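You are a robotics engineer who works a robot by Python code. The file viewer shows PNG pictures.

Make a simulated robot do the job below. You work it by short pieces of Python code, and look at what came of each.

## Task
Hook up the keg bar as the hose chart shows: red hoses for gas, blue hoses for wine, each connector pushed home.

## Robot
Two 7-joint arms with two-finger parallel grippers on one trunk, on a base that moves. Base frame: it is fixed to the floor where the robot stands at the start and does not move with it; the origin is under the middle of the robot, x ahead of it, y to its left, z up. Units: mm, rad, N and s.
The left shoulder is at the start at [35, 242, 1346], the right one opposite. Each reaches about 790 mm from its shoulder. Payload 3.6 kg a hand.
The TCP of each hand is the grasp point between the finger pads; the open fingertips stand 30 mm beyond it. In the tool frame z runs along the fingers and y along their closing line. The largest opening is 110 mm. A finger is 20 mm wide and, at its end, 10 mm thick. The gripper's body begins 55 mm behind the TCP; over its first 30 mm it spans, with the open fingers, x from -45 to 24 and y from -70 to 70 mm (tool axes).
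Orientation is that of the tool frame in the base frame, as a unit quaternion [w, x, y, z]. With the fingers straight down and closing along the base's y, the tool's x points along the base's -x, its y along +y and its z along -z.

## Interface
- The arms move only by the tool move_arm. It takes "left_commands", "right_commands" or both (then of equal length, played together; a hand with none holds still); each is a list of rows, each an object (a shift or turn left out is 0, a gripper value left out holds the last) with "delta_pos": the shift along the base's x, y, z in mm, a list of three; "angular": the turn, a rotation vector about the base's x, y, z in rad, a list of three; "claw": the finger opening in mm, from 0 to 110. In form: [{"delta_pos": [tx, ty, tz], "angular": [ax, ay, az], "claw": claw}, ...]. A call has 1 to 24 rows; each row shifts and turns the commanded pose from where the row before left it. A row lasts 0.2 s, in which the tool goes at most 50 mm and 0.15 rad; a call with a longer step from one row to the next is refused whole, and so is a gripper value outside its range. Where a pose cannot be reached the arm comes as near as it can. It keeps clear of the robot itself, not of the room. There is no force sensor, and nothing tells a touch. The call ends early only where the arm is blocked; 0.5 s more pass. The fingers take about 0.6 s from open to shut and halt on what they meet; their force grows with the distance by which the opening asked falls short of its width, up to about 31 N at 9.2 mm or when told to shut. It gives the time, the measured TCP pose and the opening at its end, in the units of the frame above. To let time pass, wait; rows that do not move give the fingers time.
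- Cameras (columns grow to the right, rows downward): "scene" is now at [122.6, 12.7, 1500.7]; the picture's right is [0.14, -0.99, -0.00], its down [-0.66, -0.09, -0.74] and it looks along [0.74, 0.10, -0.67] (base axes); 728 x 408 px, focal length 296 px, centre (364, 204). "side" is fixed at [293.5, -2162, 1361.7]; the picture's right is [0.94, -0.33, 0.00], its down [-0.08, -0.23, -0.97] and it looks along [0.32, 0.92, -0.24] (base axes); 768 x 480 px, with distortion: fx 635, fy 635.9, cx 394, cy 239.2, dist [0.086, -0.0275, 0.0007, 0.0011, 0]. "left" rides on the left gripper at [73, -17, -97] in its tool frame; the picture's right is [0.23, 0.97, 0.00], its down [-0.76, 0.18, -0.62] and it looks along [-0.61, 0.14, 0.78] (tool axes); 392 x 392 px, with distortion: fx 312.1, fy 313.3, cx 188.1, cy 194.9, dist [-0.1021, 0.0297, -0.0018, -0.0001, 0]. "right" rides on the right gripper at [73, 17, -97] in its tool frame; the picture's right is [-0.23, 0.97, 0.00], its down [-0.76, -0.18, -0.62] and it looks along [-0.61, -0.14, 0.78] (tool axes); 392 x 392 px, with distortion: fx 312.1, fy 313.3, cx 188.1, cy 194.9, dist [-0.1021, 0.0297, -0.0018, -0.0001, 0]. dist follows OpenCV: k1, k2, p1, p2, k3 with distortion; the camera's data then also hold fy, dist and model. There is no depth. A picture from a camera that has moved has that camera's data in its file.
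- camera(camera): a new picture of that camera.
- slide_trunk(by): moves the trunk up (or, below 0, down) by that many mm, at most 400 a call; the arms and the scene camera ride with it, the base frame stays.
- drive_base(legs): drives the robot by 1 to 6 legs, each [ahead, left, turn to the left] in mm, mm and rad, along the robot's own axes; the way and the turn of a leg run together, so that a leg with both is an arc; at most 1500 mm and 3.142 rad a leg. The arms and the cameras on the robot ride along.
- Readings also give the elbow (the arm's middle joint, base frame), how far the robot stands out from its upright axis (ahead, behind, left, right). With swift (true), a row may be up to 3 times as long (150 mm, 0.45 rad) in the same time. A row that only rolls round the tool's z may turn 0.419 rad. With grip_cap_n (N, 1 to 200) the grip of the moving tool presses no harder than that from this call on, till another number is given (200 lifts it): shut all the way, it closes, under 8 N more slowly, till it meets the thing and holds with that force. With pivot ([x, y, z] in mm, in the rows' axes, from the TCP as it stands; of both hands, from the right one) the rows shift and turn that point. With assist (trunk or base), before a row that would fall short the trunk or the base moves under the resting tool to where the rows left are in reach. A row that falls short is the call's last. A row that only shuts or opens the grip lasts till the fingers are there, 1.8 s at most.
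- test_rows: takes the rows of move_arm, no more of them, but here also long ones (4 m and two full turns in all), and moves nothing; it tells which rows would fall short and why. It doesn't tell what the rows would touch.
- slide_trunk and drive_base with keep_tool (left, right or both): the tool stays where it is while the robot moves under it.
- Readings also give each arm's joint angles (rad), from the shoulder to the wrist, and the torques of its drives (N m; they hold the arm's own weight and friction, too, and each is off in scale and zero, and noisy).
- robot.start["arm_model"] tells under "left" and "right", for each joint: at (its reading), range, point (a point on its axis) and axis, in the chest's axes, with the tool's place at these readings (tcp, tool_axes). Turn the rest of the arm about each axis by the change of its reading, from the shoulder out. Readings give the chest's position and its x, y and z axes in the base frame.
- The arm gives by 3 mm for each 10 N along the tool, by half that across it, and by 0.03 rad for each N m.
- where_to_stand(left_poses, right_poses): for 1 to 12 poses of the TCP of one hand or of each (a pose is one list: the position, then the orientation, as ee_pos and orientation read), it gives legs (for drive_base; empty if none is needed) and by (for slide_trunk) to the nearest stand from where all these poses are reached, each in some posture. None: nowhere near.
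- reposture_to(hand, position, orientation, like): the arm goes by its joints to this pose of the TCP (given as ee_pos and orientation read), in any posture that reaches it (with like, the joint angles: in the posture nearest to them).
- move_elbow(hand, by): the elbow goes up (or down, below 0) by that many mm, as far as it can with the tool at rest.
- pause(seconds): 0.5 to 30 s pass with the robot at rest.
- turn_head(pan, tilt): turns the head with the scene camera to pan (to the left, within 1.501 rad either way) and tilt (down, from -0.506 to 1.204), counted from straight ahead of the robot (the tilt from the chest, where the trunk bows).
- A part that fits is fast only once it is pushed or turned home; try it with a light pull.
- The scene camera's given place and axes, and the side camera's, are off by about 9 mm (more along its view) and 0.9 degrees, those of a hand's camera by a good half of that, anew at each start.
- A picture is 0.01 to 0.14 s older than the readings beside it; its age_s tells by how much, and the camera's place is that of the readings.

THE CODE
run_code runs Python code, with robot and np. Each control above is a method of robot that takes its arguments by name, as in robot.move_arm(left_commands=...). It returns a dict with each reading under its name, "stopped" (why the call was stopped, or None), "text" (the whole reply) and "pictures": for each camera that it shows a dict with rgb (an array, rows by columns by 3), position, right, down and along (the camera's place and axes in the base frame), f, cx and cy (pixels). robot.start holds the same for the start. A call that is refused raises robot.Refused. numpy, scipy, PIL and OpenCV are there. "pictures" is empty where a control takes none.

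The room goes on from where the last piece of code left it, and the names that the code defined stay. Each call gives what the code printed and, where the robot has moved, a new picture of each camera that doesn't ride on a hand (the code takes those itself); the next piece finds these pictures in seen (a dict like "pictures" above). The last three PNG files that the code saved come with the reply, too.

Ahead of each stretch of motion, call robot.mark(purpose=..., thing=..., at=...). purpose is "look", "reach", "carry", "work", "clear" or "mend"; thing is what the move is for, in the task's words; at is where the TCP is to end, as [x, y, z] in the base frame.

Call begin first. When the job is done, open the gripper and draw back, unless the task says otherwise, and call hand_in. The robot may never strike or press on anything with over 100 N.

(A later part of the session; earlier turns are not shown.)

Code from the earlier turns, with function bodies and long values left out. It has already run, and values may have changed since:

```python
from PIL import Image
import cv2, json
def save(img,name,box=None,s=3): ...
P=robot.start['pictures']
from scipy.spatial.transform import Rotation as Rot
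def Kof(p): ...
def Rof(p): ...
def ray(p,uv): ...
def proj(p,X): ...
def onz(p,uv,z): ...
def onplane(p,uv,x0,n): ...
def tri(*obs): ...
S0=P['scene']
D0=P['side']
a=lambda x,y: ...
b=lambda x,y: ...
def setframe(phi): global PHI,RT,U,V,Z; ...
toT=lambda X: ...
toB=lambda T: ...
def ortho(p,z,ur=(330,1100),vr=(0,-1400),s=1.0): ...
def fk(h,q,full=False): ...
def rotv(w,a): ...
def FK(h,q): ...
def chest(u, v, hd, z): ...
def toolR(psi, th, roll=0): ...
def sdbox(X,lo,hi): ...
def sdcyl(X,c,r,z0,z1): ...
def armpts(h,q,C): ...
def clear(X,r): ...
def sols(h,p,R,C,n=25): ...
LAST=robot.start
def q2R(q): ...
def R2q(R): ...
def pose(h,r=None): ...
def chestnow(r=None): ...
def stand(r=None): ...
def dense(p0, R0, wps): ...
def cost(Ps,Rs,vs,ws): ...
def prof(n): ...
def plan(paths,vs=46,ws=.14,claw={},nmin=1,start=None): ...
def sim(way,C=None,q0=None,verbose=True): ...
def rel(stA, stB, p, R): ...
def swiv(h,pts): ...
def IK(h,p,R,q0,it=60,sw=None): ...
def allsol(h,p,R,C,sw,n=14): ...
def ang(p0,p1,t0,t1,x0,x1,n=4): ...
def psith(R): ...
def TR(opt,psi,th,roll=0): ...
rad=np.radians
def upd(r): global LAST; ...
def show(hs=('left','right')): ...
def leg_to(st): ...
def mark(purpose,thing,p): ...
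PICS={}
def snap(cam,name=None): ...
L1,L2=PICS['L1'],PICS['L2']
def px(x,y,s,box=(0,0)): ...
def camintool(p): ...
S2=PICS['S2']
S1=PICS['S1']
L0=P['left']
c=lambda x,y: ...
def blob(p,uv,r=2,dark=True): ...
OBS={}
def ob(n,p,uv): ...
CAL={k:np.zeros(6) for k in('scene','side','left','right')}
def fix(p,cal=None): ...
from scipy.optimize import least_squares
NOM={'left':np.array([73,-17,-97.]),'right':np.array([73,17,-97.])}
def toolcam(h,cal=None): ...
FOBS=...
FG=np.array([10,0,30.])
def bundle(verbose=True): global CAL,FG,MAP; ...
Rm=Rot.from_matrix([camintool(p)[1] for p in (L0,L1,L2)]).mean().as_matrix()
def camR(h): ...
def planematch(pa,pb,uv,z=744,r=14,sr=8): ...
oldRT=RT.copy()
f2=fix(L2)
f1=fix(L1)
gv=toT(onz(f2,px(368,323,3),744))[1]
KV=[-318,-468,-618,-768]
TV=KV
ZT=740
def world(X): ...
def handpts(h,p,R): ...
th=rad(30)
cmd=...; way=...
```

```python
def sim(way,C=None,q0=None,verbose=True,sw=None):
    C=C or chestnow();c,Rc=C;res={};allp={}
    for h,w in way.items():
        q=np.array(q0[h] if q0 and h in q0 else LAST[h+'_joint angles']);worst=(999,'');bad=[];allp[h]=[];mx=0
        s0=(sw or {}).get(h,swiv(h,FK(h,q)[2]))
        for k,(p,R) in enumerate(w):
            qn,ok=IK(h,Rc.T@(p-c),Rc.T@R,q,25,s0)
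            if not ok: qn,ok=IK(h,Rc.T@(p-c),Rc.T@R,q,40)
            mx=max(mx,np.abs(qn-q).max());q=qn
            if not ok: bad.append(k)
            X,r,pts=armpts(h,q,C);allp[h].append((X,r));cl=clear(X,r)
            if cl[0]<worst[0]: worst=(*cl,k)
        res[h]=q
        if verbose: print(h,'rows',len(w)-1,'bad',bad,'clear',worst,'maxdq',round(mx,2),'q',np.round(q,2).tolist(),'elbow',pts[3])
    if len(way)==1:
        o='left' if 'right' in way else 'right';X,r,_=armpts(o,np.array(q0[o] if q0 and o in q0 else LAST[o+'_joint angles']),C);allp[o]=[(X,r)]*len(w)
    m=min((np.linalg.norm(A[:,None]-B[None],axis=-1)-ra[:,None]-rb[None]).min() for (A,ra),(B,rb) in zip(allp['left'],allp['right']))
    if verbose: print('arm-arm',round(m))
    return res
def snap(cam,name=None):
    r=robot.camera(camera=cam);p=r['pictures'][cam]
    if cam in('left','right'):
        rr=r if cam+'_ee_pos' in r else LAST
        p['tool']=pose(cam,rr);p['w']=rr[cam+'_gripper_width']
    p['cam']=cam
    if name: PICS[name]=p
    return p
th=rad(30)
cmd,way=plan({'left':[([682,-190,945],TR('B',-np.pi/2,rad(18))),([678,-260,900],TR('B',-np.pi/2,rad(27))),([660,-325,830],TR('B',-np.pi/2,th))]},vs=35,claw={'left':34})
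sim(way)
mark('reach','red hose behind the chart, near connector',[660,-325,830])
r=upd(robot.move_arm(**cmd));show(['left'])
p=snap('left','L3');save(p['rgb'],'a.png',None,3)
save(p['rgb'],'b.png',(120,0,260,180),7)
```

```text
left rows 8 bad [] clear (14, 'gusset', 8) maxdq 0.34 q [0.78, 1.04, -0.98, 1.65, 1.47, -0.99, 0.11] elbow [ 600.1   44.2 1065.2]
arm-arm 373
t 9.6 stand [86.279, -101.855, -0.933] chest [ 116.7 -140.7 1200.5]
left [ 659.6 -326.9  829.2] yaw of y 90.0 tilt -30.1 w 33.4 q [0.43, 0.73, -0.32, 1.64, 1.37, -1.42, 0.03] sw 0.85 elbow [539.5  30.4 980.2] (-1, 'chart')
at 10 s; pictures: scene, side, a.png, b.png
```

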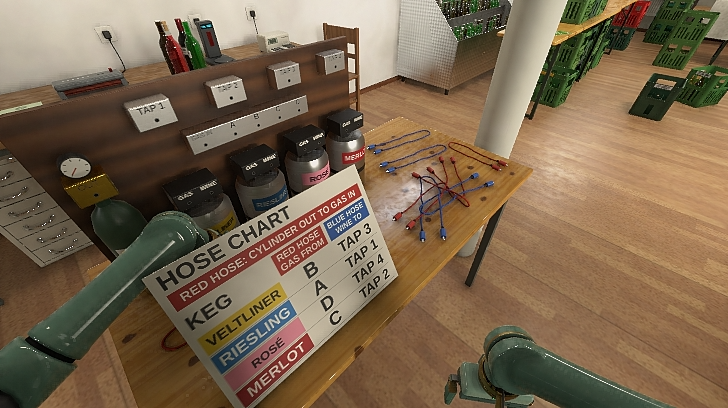

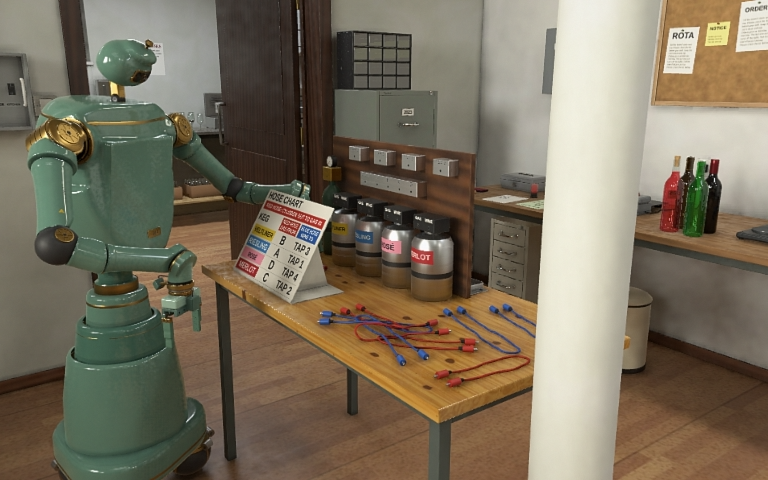

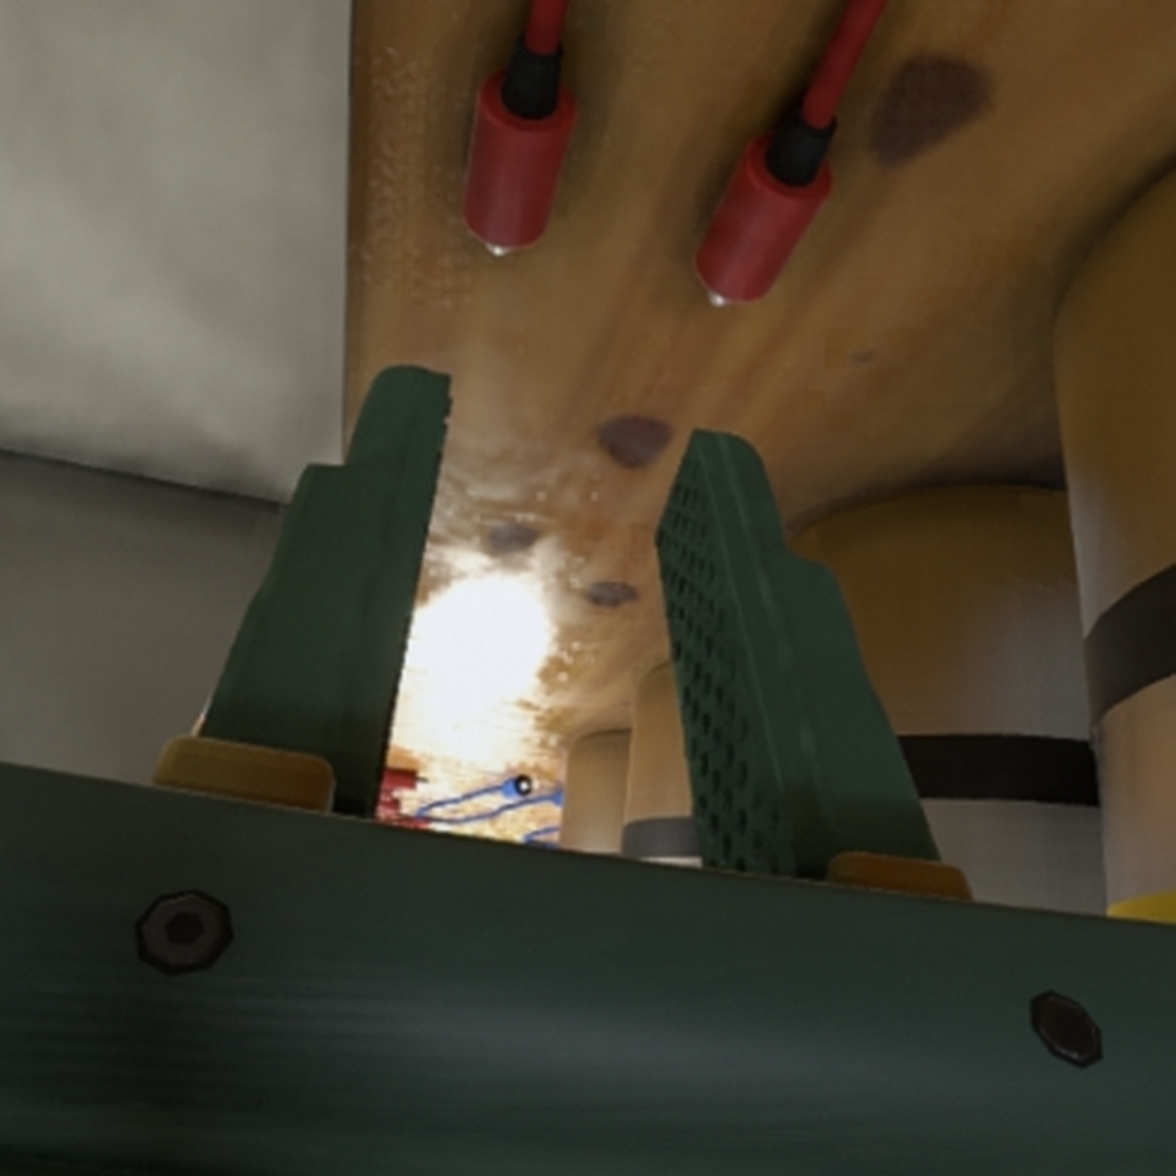

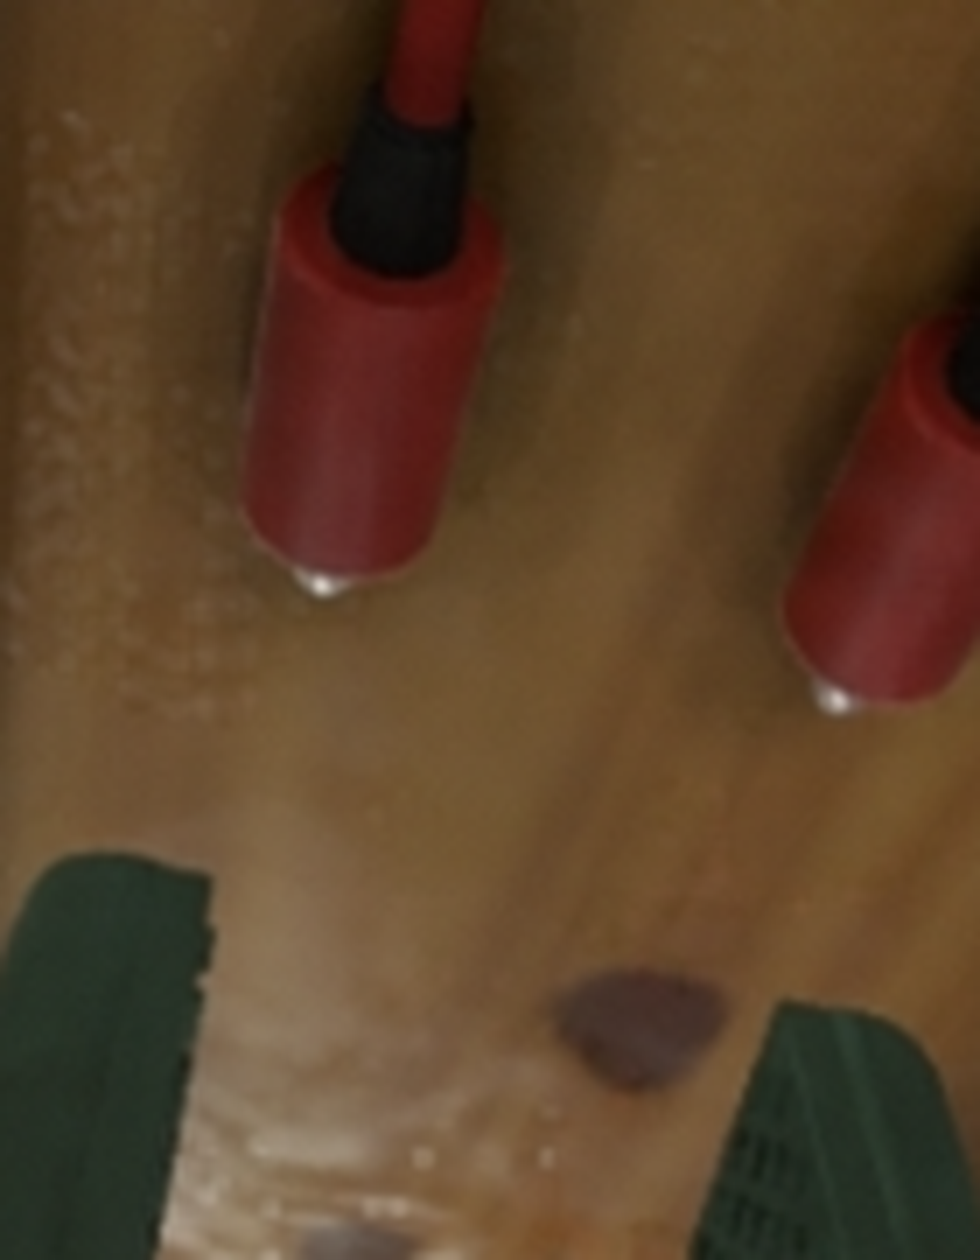

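```python
L3=PICS['L3'];k7=lambda x,y:px(x,y,7,(120,0))
print('chart moved?',np.abs(seen['scene']['rgb'][250:400,200:400].astype(float)-S2['rgb'][250:400,200:400]).mean())
FOBS+=[('left',33.6,1,-1,k7(212,877)),('left',33.6,1,1,k7(778,999)),('left',33.6,-1,1,px(656,537,3))]
for n in ('knot','knot2','knot3','knot4'):
    m,sc=planematch(L2,L3,OBS[n][1][1],z=740,r=13);print(n,m,sc)
    if sc>.8: ob(n,L3,m)
ob('pinN',L3,k7(323,585));ob('pinF',L3,k7(836,700))
bundle(False);print(FG,CAL['left'][:3],np.degrees(CAL['left'][3:]))
for n in ('knot','knot2','knot3','knot4','spot','spot2','pinN','pinF','kB','kA','T1','CYL','G1'): print(n,toT(MAP[n]),[round(float(np.linalg.norm(proj(fix(p),MAP[n])-uv)),1) for p,uv in OBS[n]])
print([np.round(proj(toolcam(h),[sx*FG[0],sy*(w/2+FG[1]),FG[2]])-uv,1).tolist() for h,w,sx,sy,uv in FOBS])
from scipy.ndimage import map_coordinates,gaussian_filter
def cmap(p,col):
    I=gaussian_filter(np.asarray(p['rgb'],float),(.6,.6,0));R,G,B=I[...,0],I[...,1],I[...,2]
    return (R-1.45*G)/(R+G+B+25) if col=='red' else (B-.5*R-.5*G)/(R+G+B+25)
def circ(c,d,r,n=48):
    e1=np.cross(d,[0.01,0.02,1]);e1/=np.linalg.norm(e1);e2=np.cross(d,e1);t=np.linspace(0,2*np.pi,n,endpoint=False)[:,None]
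    return c+r*(np.cos(t)*e1+np.sin(t)*e2)
PR,PL=8.,28.
def outline(pf,c,d,R=None,L=None):
    R=R or PR;L=L or PL
    uv=proj(pf,np.r_[circ(c+d*L/2,d,R),circ(c-d*L/2,d,R)]);h=cv2.convexHull(uv.astype(np.float32),returnPoints=False)[:,0];return uv[h]
def resample(o,n):
    o=np.r_[o,o[:1]];s=np.r_[0,np.cumsum(np.linalg.norm(np.diff(o,axis=0),axis=1))];t=np.linspace(0,s[-1],n,endpoint=False)
    X=np.stack([np.interp(t,s,o[:,0]),np.interp(t,s,o[:,1])],1);T=np.roll(X,-1,0)-np.roll(X,1,0);N=np.stack([T[:,1],-T[:,0]],1);N/=np.linalg.norm(N,axis=1)[:,None]
    if ((X-X.mean(0))*N).sum()<0:N=-N
    return X,N
def edges(M,o,sr,n=70,thr=.025):
    X,N=resample(o,n);t=np.arange(-sr-1,sr+1.01,.25);S=X[:,None]+N[:,None]*t[None,:,None]
    v=map_coordinates(M,[S[...,1],S[...,0]],order=1,mode='nearest');g=v[:,:-8]-v[:,8:];tt=t[4:-4];i=g.argmax(1);gm=g.max(1)
    ok=(gm>thr)&(i>0)&(i<len(tt)-1)&(v[np.arange(n),i]>0.03)
    w=np.clip(g-.7*gm[:,None],0,None)*(np.abs(tt[None]-tt[i][:,None])<1.6);off=(w*tt).sum(1)/(w.sum(1)+1e-9)
    return (X+N*off[:,None])[ok]
def sdpoly(o,E):
    A=o;B=np.roll(o,-1,0);T=B-A;l=np.linalg.norm(T,axis=1);k=l>1e-6;A=A[k];N=np.stack([T[k,1],-T[k,0]],1)/l[k,None]
    if ((A-o.mean(0))*N).sum()<0:N=-N
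    return ((E[:,None]-A[None])*N[None]).sum(-1).max(1)
def fitplug(pics,col,par,x0,sig,srs=(6,4,2.5,2),keep=None):
    # par(x)->(c,d,R,L) in base frame
    x0=np.array(x0,float);x=x0.copy();pf=[fix(p) for p in pics];M=[cmap(p,col) for p in pics]
    for sr in srs:
        E=[edges(m,outline(q,*par(x)),sr) for m,q in zip(M,pf)]
        if keep: E=[e[keep(e)] for e in E]
        f=lambda y:np.r_[np.concatenate([sdpoly(outline(q,*par(y)),e) for q,e in zip(pf,E)])/.5,(y-x0)/sig]
        s=least_squares(f,x,loss='cauchy',f_scale=1.5,x_scale=sig,diff_step=None);x=s.x
    return x,E,np.median(np.abs(s.fun[:-len(x)]))*.5
def draw(p,name,polys=(),pts=(),box=None,s=6,marks=(),rot=False,gain=1):
    im=Image.fromarray(np.clip(np.asarray(p['rgb'],float)**(1/gain)*255**(1-1/gain),0,255).astype(np.uint8));box=tuple(int(v) for v in (box or (0,0,im.width,im.height)));im=im.crop(box);im=np.array(im.resize((int(im.width*s),int(im.height*s)),Image.BICUBIC))
    T=lambda uv:((np.array(uv)+.5-box[:2])*s-.5)
    for o in polys: cv2.polylines(im,[np.round(T(o)*8).astype(np.int32)],True,(0,255,0),1,cv2.LINE_AA,3)
    for E in pts:
        for e in E: cv2.circle(im,tuple(np.round(T(e)).astype(int).tolist()),1,(255,255,0),-1)
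    for m in marks: cv2.drawMarker(im,tuple(np.round(T(m)).astype(int).tolist()),(0,255,255),cv2.MARKER_CROSS,9,1)
    if rot: im=im[::-1,::-1]
    if name: Image.fromarray(im).save(name)
    return im
dirn=lambda psi,pit=0:np.array([np.cos(psi)*np.cos(pit),np.sin(psi)*np.cos(pit),np.sin(pit)])
polys=[];pts=[]
for u0 in (644.4,688.3):
    par=lambda x:(toB(x[:3]),toB(dirn(x[3])),x[4],x[5])
    x,E,e=fitplug([L3,L2,L1],'red',par,[u0,-344,748,-np.pi/2,8,28],np.array([5,5,3,.2,1,4]));print(x,np.degrees(x[3]),e,[len(k) for k in E])
    polys.append(outline(fix(L3),*par(x)));pts.append(E[0])
draw(L3,'a.png',polys,pts,(140,0,300,120),7)
```

```text
chart moved? 3.4469666666666665
knot [309.1  36. ] 0.96424544
knot2 [209.6 146.1] 0.97849554
knot3 [170.  178.8] 0.8692026
knot4 [204.1 197.5] 0.9460363
[ 9.7  0.9 30. ] [-0.7 -1.1  8.9] [ 0.5  0.7 -0.1]
knot [ 708.2 -316.3  741. ] [1.1, 0.6, 1.3]
knot2 [ 690.9 -432.2  740.4] [0.7, 0.5, 0.1, 0.8]
knot3 [ 670.6 -506.3  740.3] [0.7, 0.4, 0.1, 0.6]
knot4 [ 714.2 -538.1  740.3] [1.1, 0.5, 0.1, 0.8]
spot [ 629.  -285.8  739.5] [0.8, 0.5]
spot2 [ 727.9 -242.6  735.6] [0.8, 0.5]
pinN [ 646.1 -361.2  750.8] [1.0, 0.5, 1.2]
pinF [ 689.2 -360.7  750.5] [0.7, 0.5, 1.0]
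kB [  549.7 -1145.    741. ] [0.2, 0.2]
kA [  427.7 -1014.5   740.1] [0.1, 0.1]
T1 [ 835.8 -317.1 1115.6] [0.1, 0.1, 0.1]
CYL [ 803.7 -170.6 1036.1] [0.1, 1.2]
G1 [ 772.7 -293.1  960.1] [0.0, 0.9]
[[-0.1, -0.2], [-0.3, 0.3], [-0.8, 0.1], [0.3, -0.2], [0.4, -0.1], [0.5, 0.1], [-0.2, -0.1]]
[ 646.6 -344.4  744.9   -1.6    7.6   26. ] -89.69448004728095 0.5983199834555819 [62, 64, 62]
[ 688.7 -337.2  752.1   -1.6    7.3   24.5] -89.47632493519112 0.20857599611690109 [61, 63, 60]
at 10 s; pictures: a.png
```

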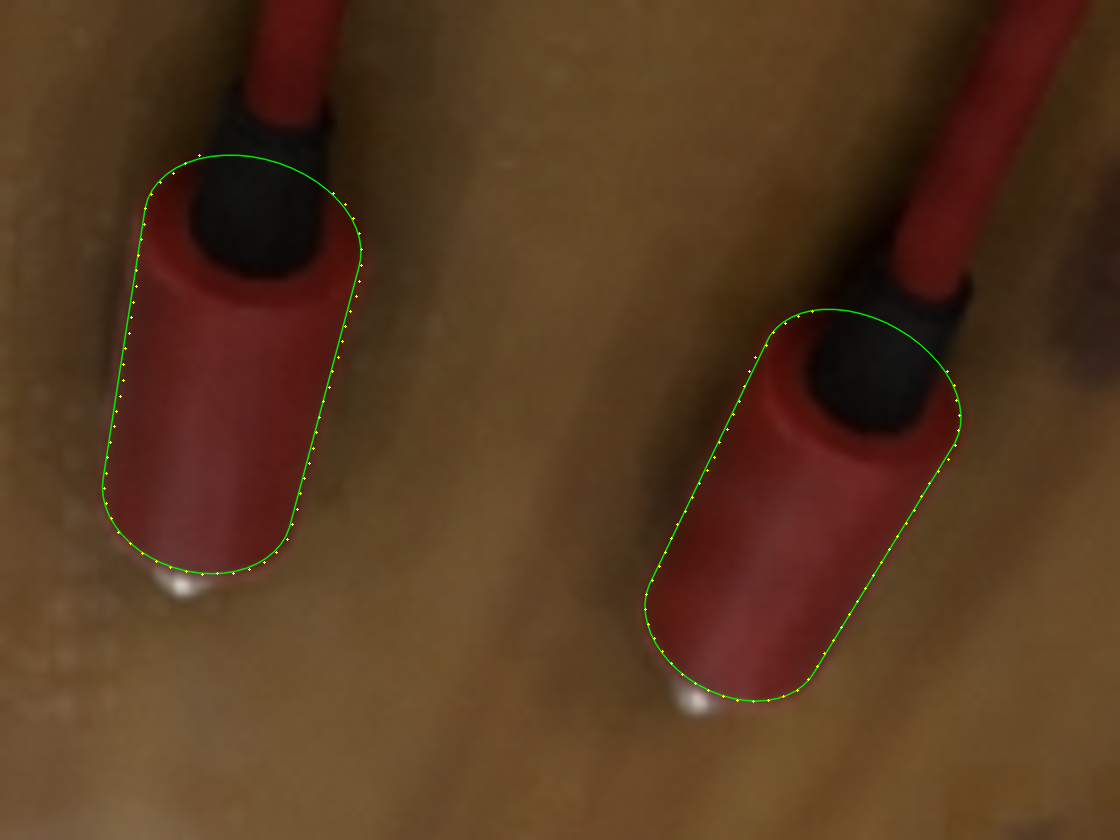

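```python
PR,PL=7.75,25.5
def ontable(p,col,u,v,psi,z=748,srs=(8,5,3,2)):
    par=lambda x:(toB([x[0],x[1],z]),toB(dirn(x[2])),PR,PL)
    x,E,e=fitplug([p],col,par,[u,v,psi],np.array([8,8,.3]),srs);return x,outline(fix(p),*par(x)),E[0],e
for u0 in (646,689):
    x,o,E,e=ontable(L3,'red',u0,-341,-np.pi/2);print(x,np.degrees(x[2]),e,len(E))
    if u0==646: xn=x
def gripf(th): return 30*np.sin(th)+10*np.cos(th)+3.2-PL/2   # plug centre ahead of the TCP
def gripd(th,gap=1.2): return 30*np.cos(th)+10*np.sin(th)+gap-8  # plug axis below the TCP
def pickpose(x,opt,th,gap=1.2,z=748):
    return np.array([x[0],x[1],z])-dirn(x[2])*gripf(th)+Z*gripd(th,gap),TR(opt,x[2],th)
pg,Rg=pickpose([xn[0]+2,xn[1],-np.pi/2],'B',th);print(pg)
cmd,way=plan({'left':[(pg+[0,0,20],Rg),(pg,Rg)]},vs=25)
for sw in (.7,.85,1.1,1.4):
    q=sim(way,sw={'left':sw})['left'];X,r,_=armpts('left',q,chestnow());print(sw,clear(X[:14],r[:14]),clear(X[14:],r[14:]))
save(snap('scene')['rgb'],'a.png',(60,180,260,340),6)
```

```text
[ 646.6 -341.3   -1.6] -89.57411570205225 0.5811944296710445 63
[ 690.3 -340.9   -1.6] -89.22071050134521 0.45817106551847786 61
[ 648.6 -327.2  772.2]
left rows 3 bad [] clear (-6, 'chart', 0) maxdq 0.13 q [0.35, 0.58, -0.23, 1.54, 1.24, -1.37, -0.12] elbow [504.6  18.7 944.9]
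arm-arm 373
0.7 (2, 'chart') (4, 'gusset')
left rows 3 bad [] clear (-2, 'chart', 0) maxdq 0.06 q [0.38, 0.67, -0.36, 1.54, 1.27, -1.27, -0.08] elbow [524.7  28.1 962.1]
arm-arm 373
0.85 (6, 'chart') (4, 'gusset')
left rows 3 bad [] clear (4, 'chart', 1) maxdq 0.26 q [0.49, 0.82, -0.62, 1.54, 1.32, -1.08, -0.02] elbow [556.5  35.9 995.3]
arm-arm 373
1.1 (11, 'chart') (4, 'gusset')
left rows 3 bad [] clear (4, 'gusset', 2) maxdq 0.69 q [0.73, 0.96, -1.03, 1.54, 1.37, -0.86, 0.05] elbow [ 589.6   31.6 1040.1]
arm-arm 373
1.4 (12, 'chart') (4, 'gusset')
at 10 s; pictures: a.png
```

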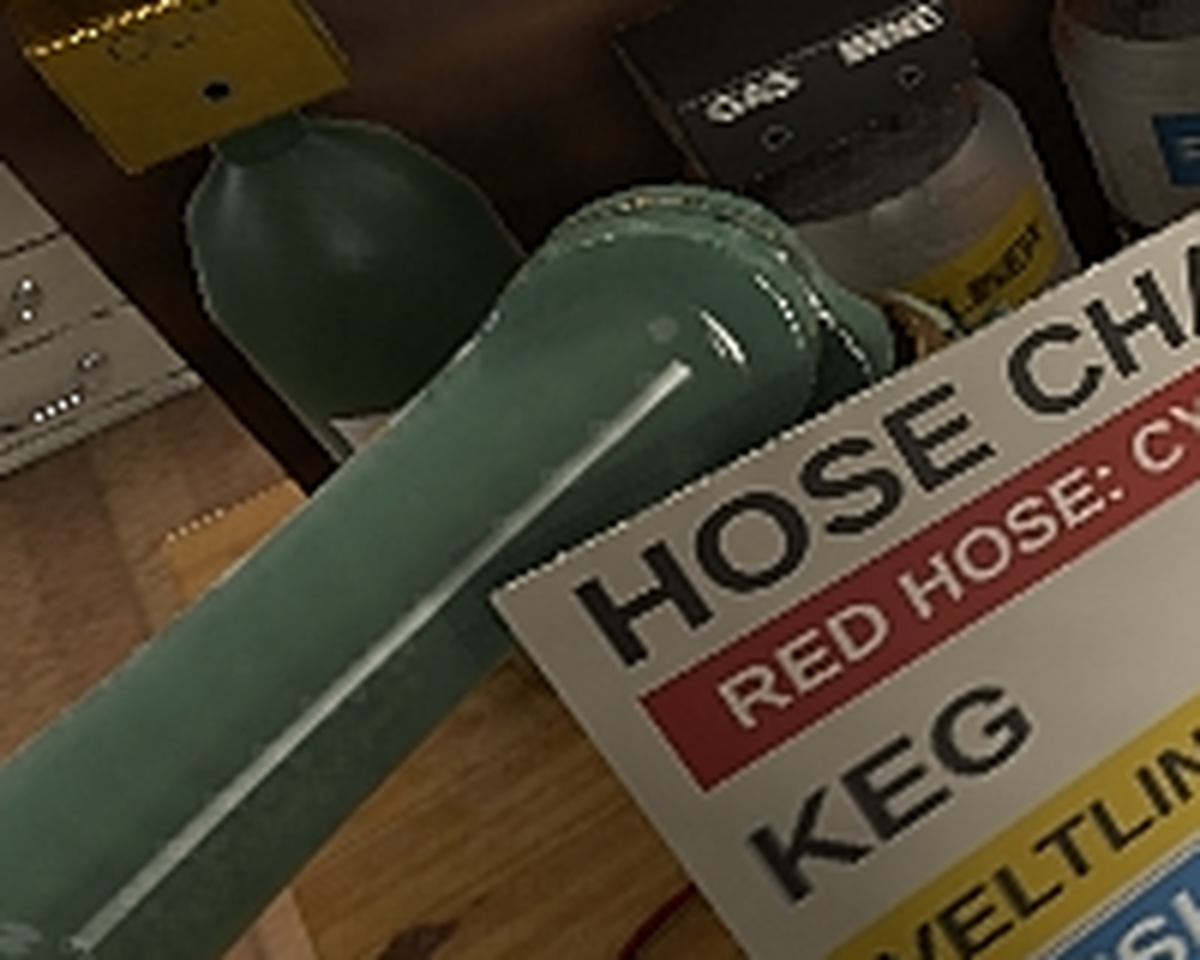

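```python
def go(paths,vs=46,ws=.14,claw={},check=False,**kw):
    cmd,way=plan(paths,vs,ws,claw)
    if check: sim(way)
    n=len(next(iter(cmd.values())))
    for i in range(0,n,24): r=upd(robot.move_arm(**{k:v[i:i+24] for k,v in cmd.items()},**kw))
    for h in paths:
        p,R=pose(h);print(h,'at',p,'err',p-paths[h][-1][0],'rot err',np.degrees(Rot.from_matrix(R@paths[h][-1][1].T).as_rotvec()),'w',LAST[h+'_gripper_width'])
    return r
pg[0]=650
mark('reach','red hose, near connector',pg)
go({'left':[(pg+[1,0,22],Rg),(pg,Rg)]},vs=22);show(['left'])
p=snap('left','L4')
x,o,E,e=ontable(p,'red',*xn);print(x,np.degrees(x[2]),e)
x2,o2,E2,e=ontable(p,'red',690,-341,-np.pi/2);print(x2,e)
draw(p,'a.png',[o,o2],[E,E2],(100,60,340,260),5)
```

```text
left at [ 651.1 -326.2  772.4] err [1.1 1.1 0.2] rot err [-0.1  0.1  0.1] w 33.4
t 11.4 stand [86.279, -101.855, -0.933] chest [ 116.7 -140.7 1200.5]
left [ 651.1 -326.2  772.4] yaw of y 90.1 tilt -30.1 w 33.4 q [0.38, 0.65, -0.32, 1.52, 1.28, -1.29, -0.11] sw 0.81 elbow [520.1  27.2 957. ] (3, 'gusset')
[ 646.2 -341.4   -1.6] -88.90666291790451 0.5140937831122379
[ 689.  -341.1   -1.6] 0.3494291487926565
at 11 s; pictures: scene, side, a.png
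```

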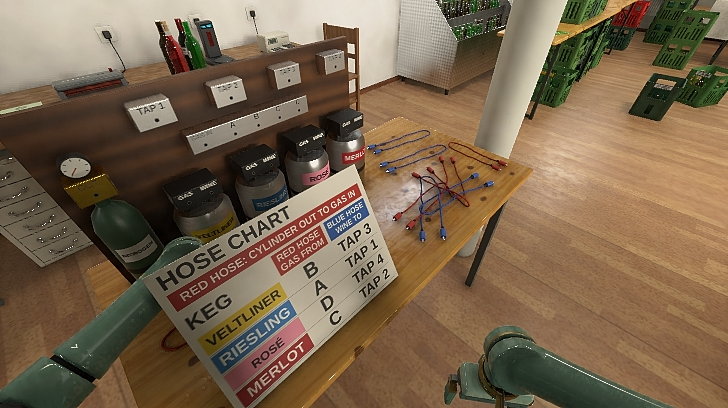

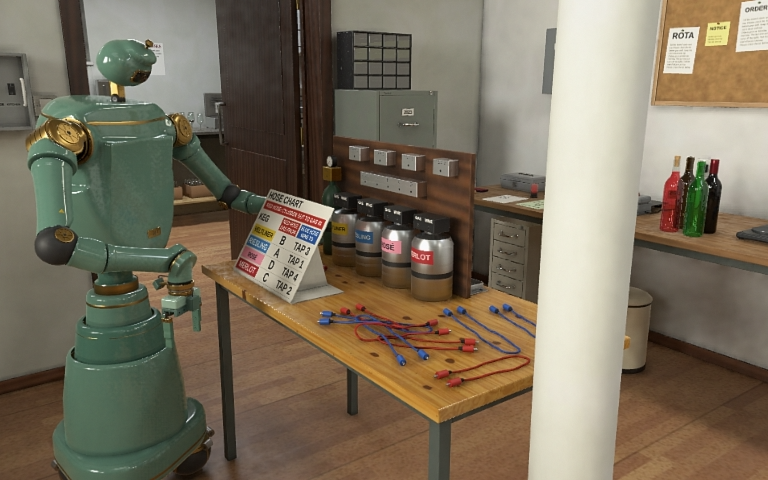

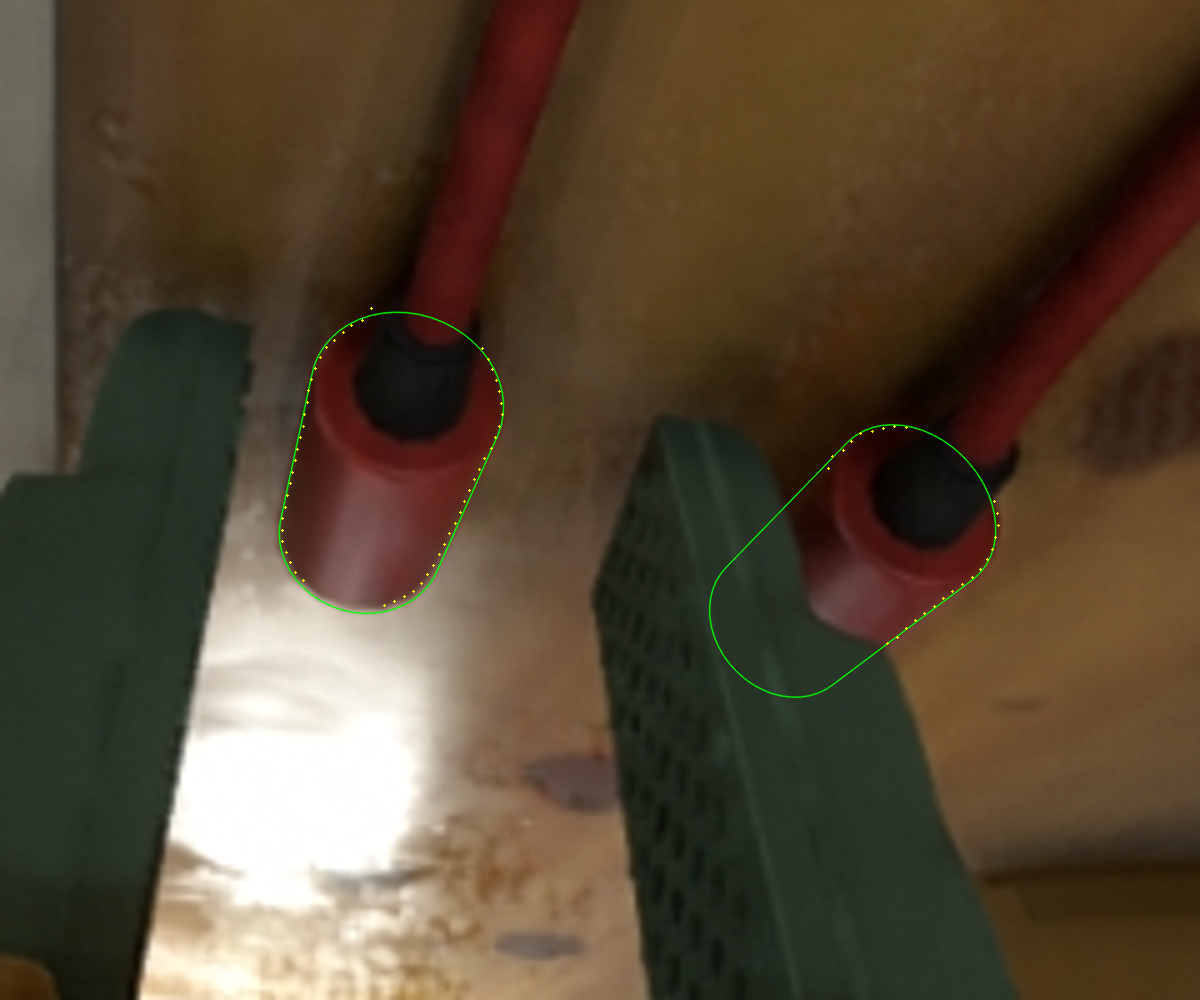

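```python
def claw(h,w,**kw):
    r=upd(robot.move_arm(**{h+'_commands':[{'claw':w}]},**kw));print(h,'width',r[h+'_gripper_width']);return r
claw('left',0)
p=snap('left','L5')
def toolpic(p):
    h=p['cam'];q=dict(p);R=camR(h);q.update(position=NOM[h],right=R[:,0],down=R[:,1],along=R[:,2]);return q
def gframe(opt,th):
    R=TR(opt,0,th);return R.T   # columns: forward,left,up in tool axes
GRIP={}
def inhand(h,p,col,opt,th,x0=None,sig=(1.5,1,1.,.03,.03),srs=(7,4,2.5,2),name='a.png'):
    G=gframe(opt,th);x0=np.array([gripf(th),0,-gripd(th),0,0]) if x0 is None else x0
    par=lambda x:(G@x[:3],G@dirn(x[3],x[4]),PR,PL)
    q=toolpic(p);x,E,e=fitplug([q],col,par,x0,np.array(sig),srs)
    c,d=par(x)[:2];GRIP[h]=dict(c=c,d=d,opt=opt,th=th,x=x,col=col)
    print(h,'in hand f,l,up',x[:3],'nominal',x0[:3],'yaw,pitch',np.degrees(x[3:]),'res %.2f'%e,len(E[0]))
    m=proj(fix(q),c)
    if name: draw(q,name,[outline(fix(q),*par(x))],E,(m[0]-60,m[1]-60,m[0]+60,m[1]+60),7,gain=1.3)
inhand('left',p,'red','B',th)
print(pose('left')[0])
so=np.array([736,-171,1060.])
W=[([660,-325,830],Rg),([678,-260,900],TR('B',-np.pi/2,th)),([685,-205,975],TR('B',-np.pi/2,th)),([705,-185,1045],TR('B',-.9,th)),(so,TR('B',0,th))]
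cmd,way=plan({'left':W});sim(way);print(robot.test_rows(**cmd)['text'])
```

```text
left width 14.8
left in hand f,l,up [ 12.9  -0.6 -24.3] nominal [ 14.1   0.  -24.2] yaw,pitch [-1.9  0.2] res 0.20 39
[ 650.7 -327.3  773.2]
left rows 18 bad [] clear (2, 'chart', 1) maxdq 0.27 q [0.6, 1.04, -0.07, 2.07, 1.97, -2.81, 2.43] elbow [ 596.1   68.9 1068.9]
arm-arm 373
every row is in reach
at 12 s; pictures: scene, side, a.png
```

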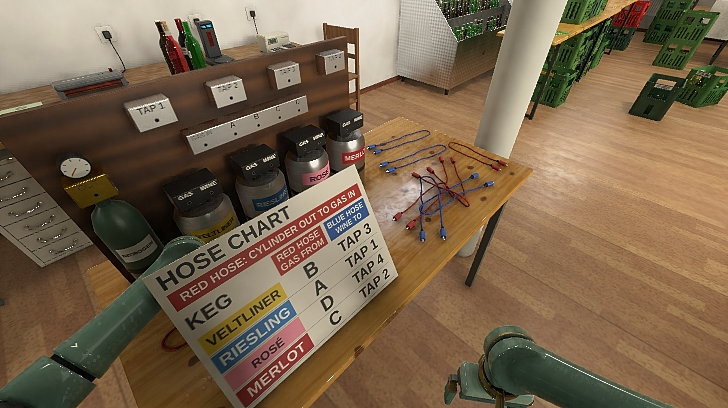

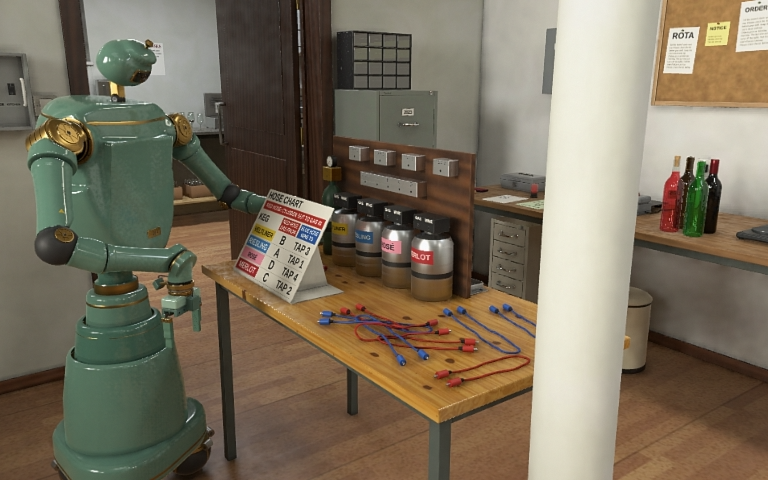

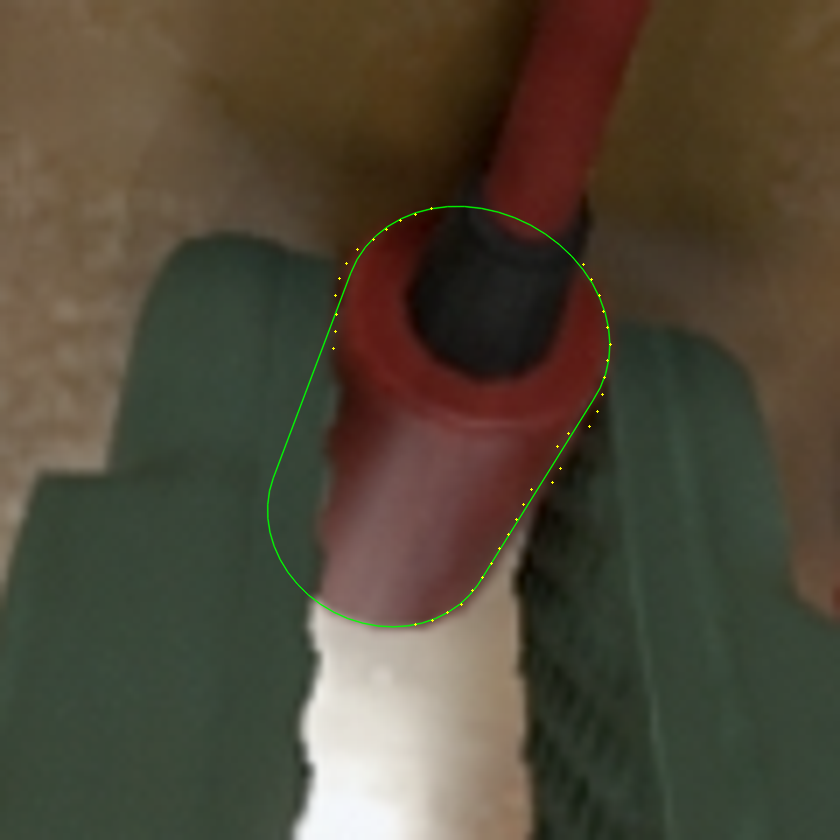

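```python
PR=7.9
W=[([662,-325,830],Rg),([681,-260,900],Rg),([690,-205,975],Rg),([708,-185,1045],TR('B',-.9,th)),(so,TR('B',0,th))]
mark('carry','red hose to cylinder OUT',so)
go({'left':W},vs=40);show(['left'])
p=snap('left','L6')
inhand('left',p,'red','B',th,sig=(1.5,1,1,.005,.03),name=None)
m=proj(fix(p),MAP['CYL']);print(m)
draw(p,'a.png',marks=[m],s=3,rot=True)
draw(p,'b.png',marks=[m],box=(m[0]-50,m[1]-70,m[0]+50,m[1]+40),s=8)
```

```text
left at [ 735.9 -171.1 1058.7] err [-0.1 -0.1 -1.3] rot err [-0.1  0.  -0.3] w 14.8
t 16.1 stand [86.279, -101.855, -0.933] chest [ 115.1 -139.5 1199.9]
left [ 735.9 -171.1 1058.7] yaw of y 179.7 tilt -30.0 w 14.8 q [-0.27, 1.88, 0.32, 2.07, 1.72, -1.61, 2.12] sw 1.80 elbow [ 599.6  111.9 1280.8] (59, 'cyl')
left in hand f,l,up [ 16.4   0.3 -26.6] nominal [ 14.1   0.  -24.2] yaw,pitch [-0.   0.7] res 0.25 43
[170.2 198.5]
at 16 s; pictures: scene, side, a.png, b.png
```

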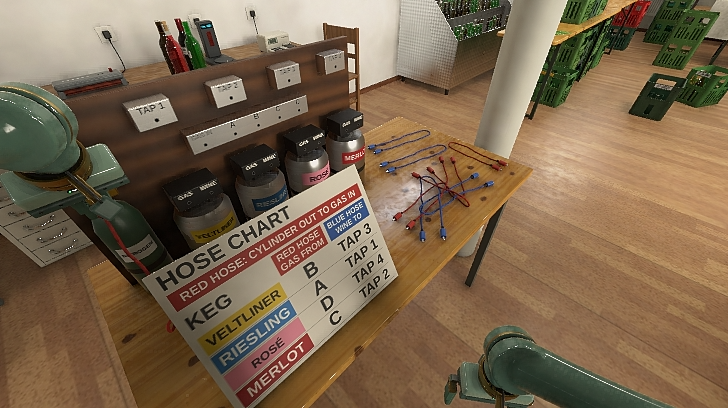

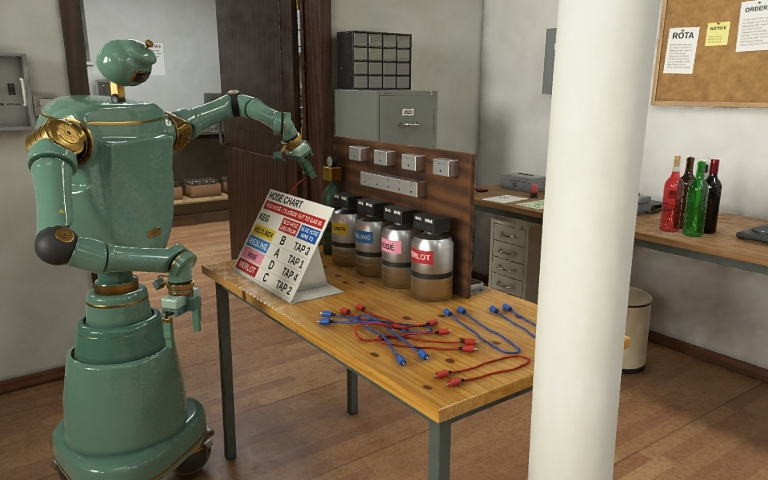

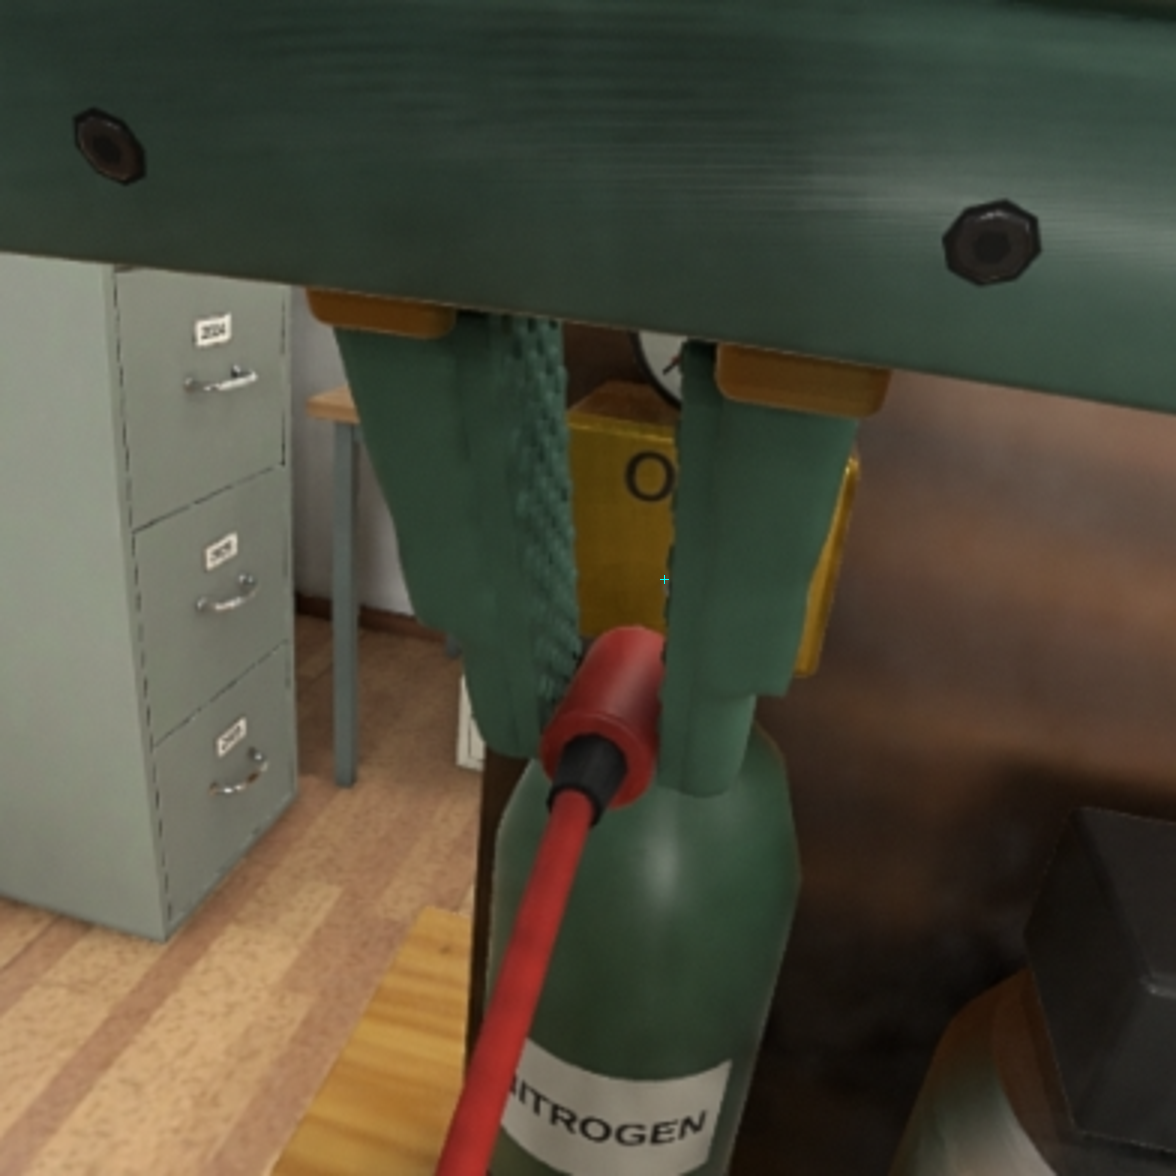

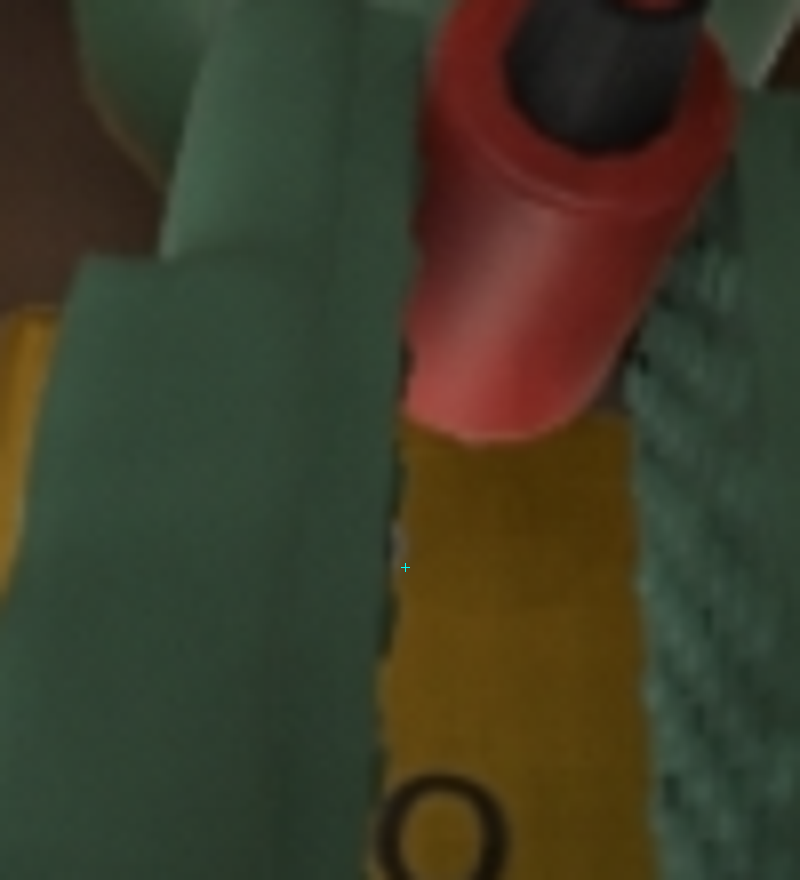

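```python
so2=np.array([745,-182,1059.])
mark('carry','red hose to cylinder OUT',so2)
go({'left':[(so2,TR('B',0,th))]},vs=20)
p=snap('left','L7')
m=proj(fix(p),MAP['CYL']);print(m)
draw(p,'a.png',marks=[m],box=(130,130,230,240),s=9,gain=1.3)
draw(L1,'b.png',marks=[proj(fix(L1),MAP['CYL'])],box=(350,160,392,240),s=12,gain=1.3)
draw(S2,'c.png',marks=[proj(fix(S2),MAP['CYL'])],box=(55,150,135,215),s=12,gain=1.3)
```

```text
left at [ 745.1 -182.6 1058.6] err [ 0.1 -0.6 -0.4] rot err [-0.1 -0.   0.2] w 14.8
[187.9 197.4]
at 17 s; pictures: scene, side, a.png, b.png, c.png
```

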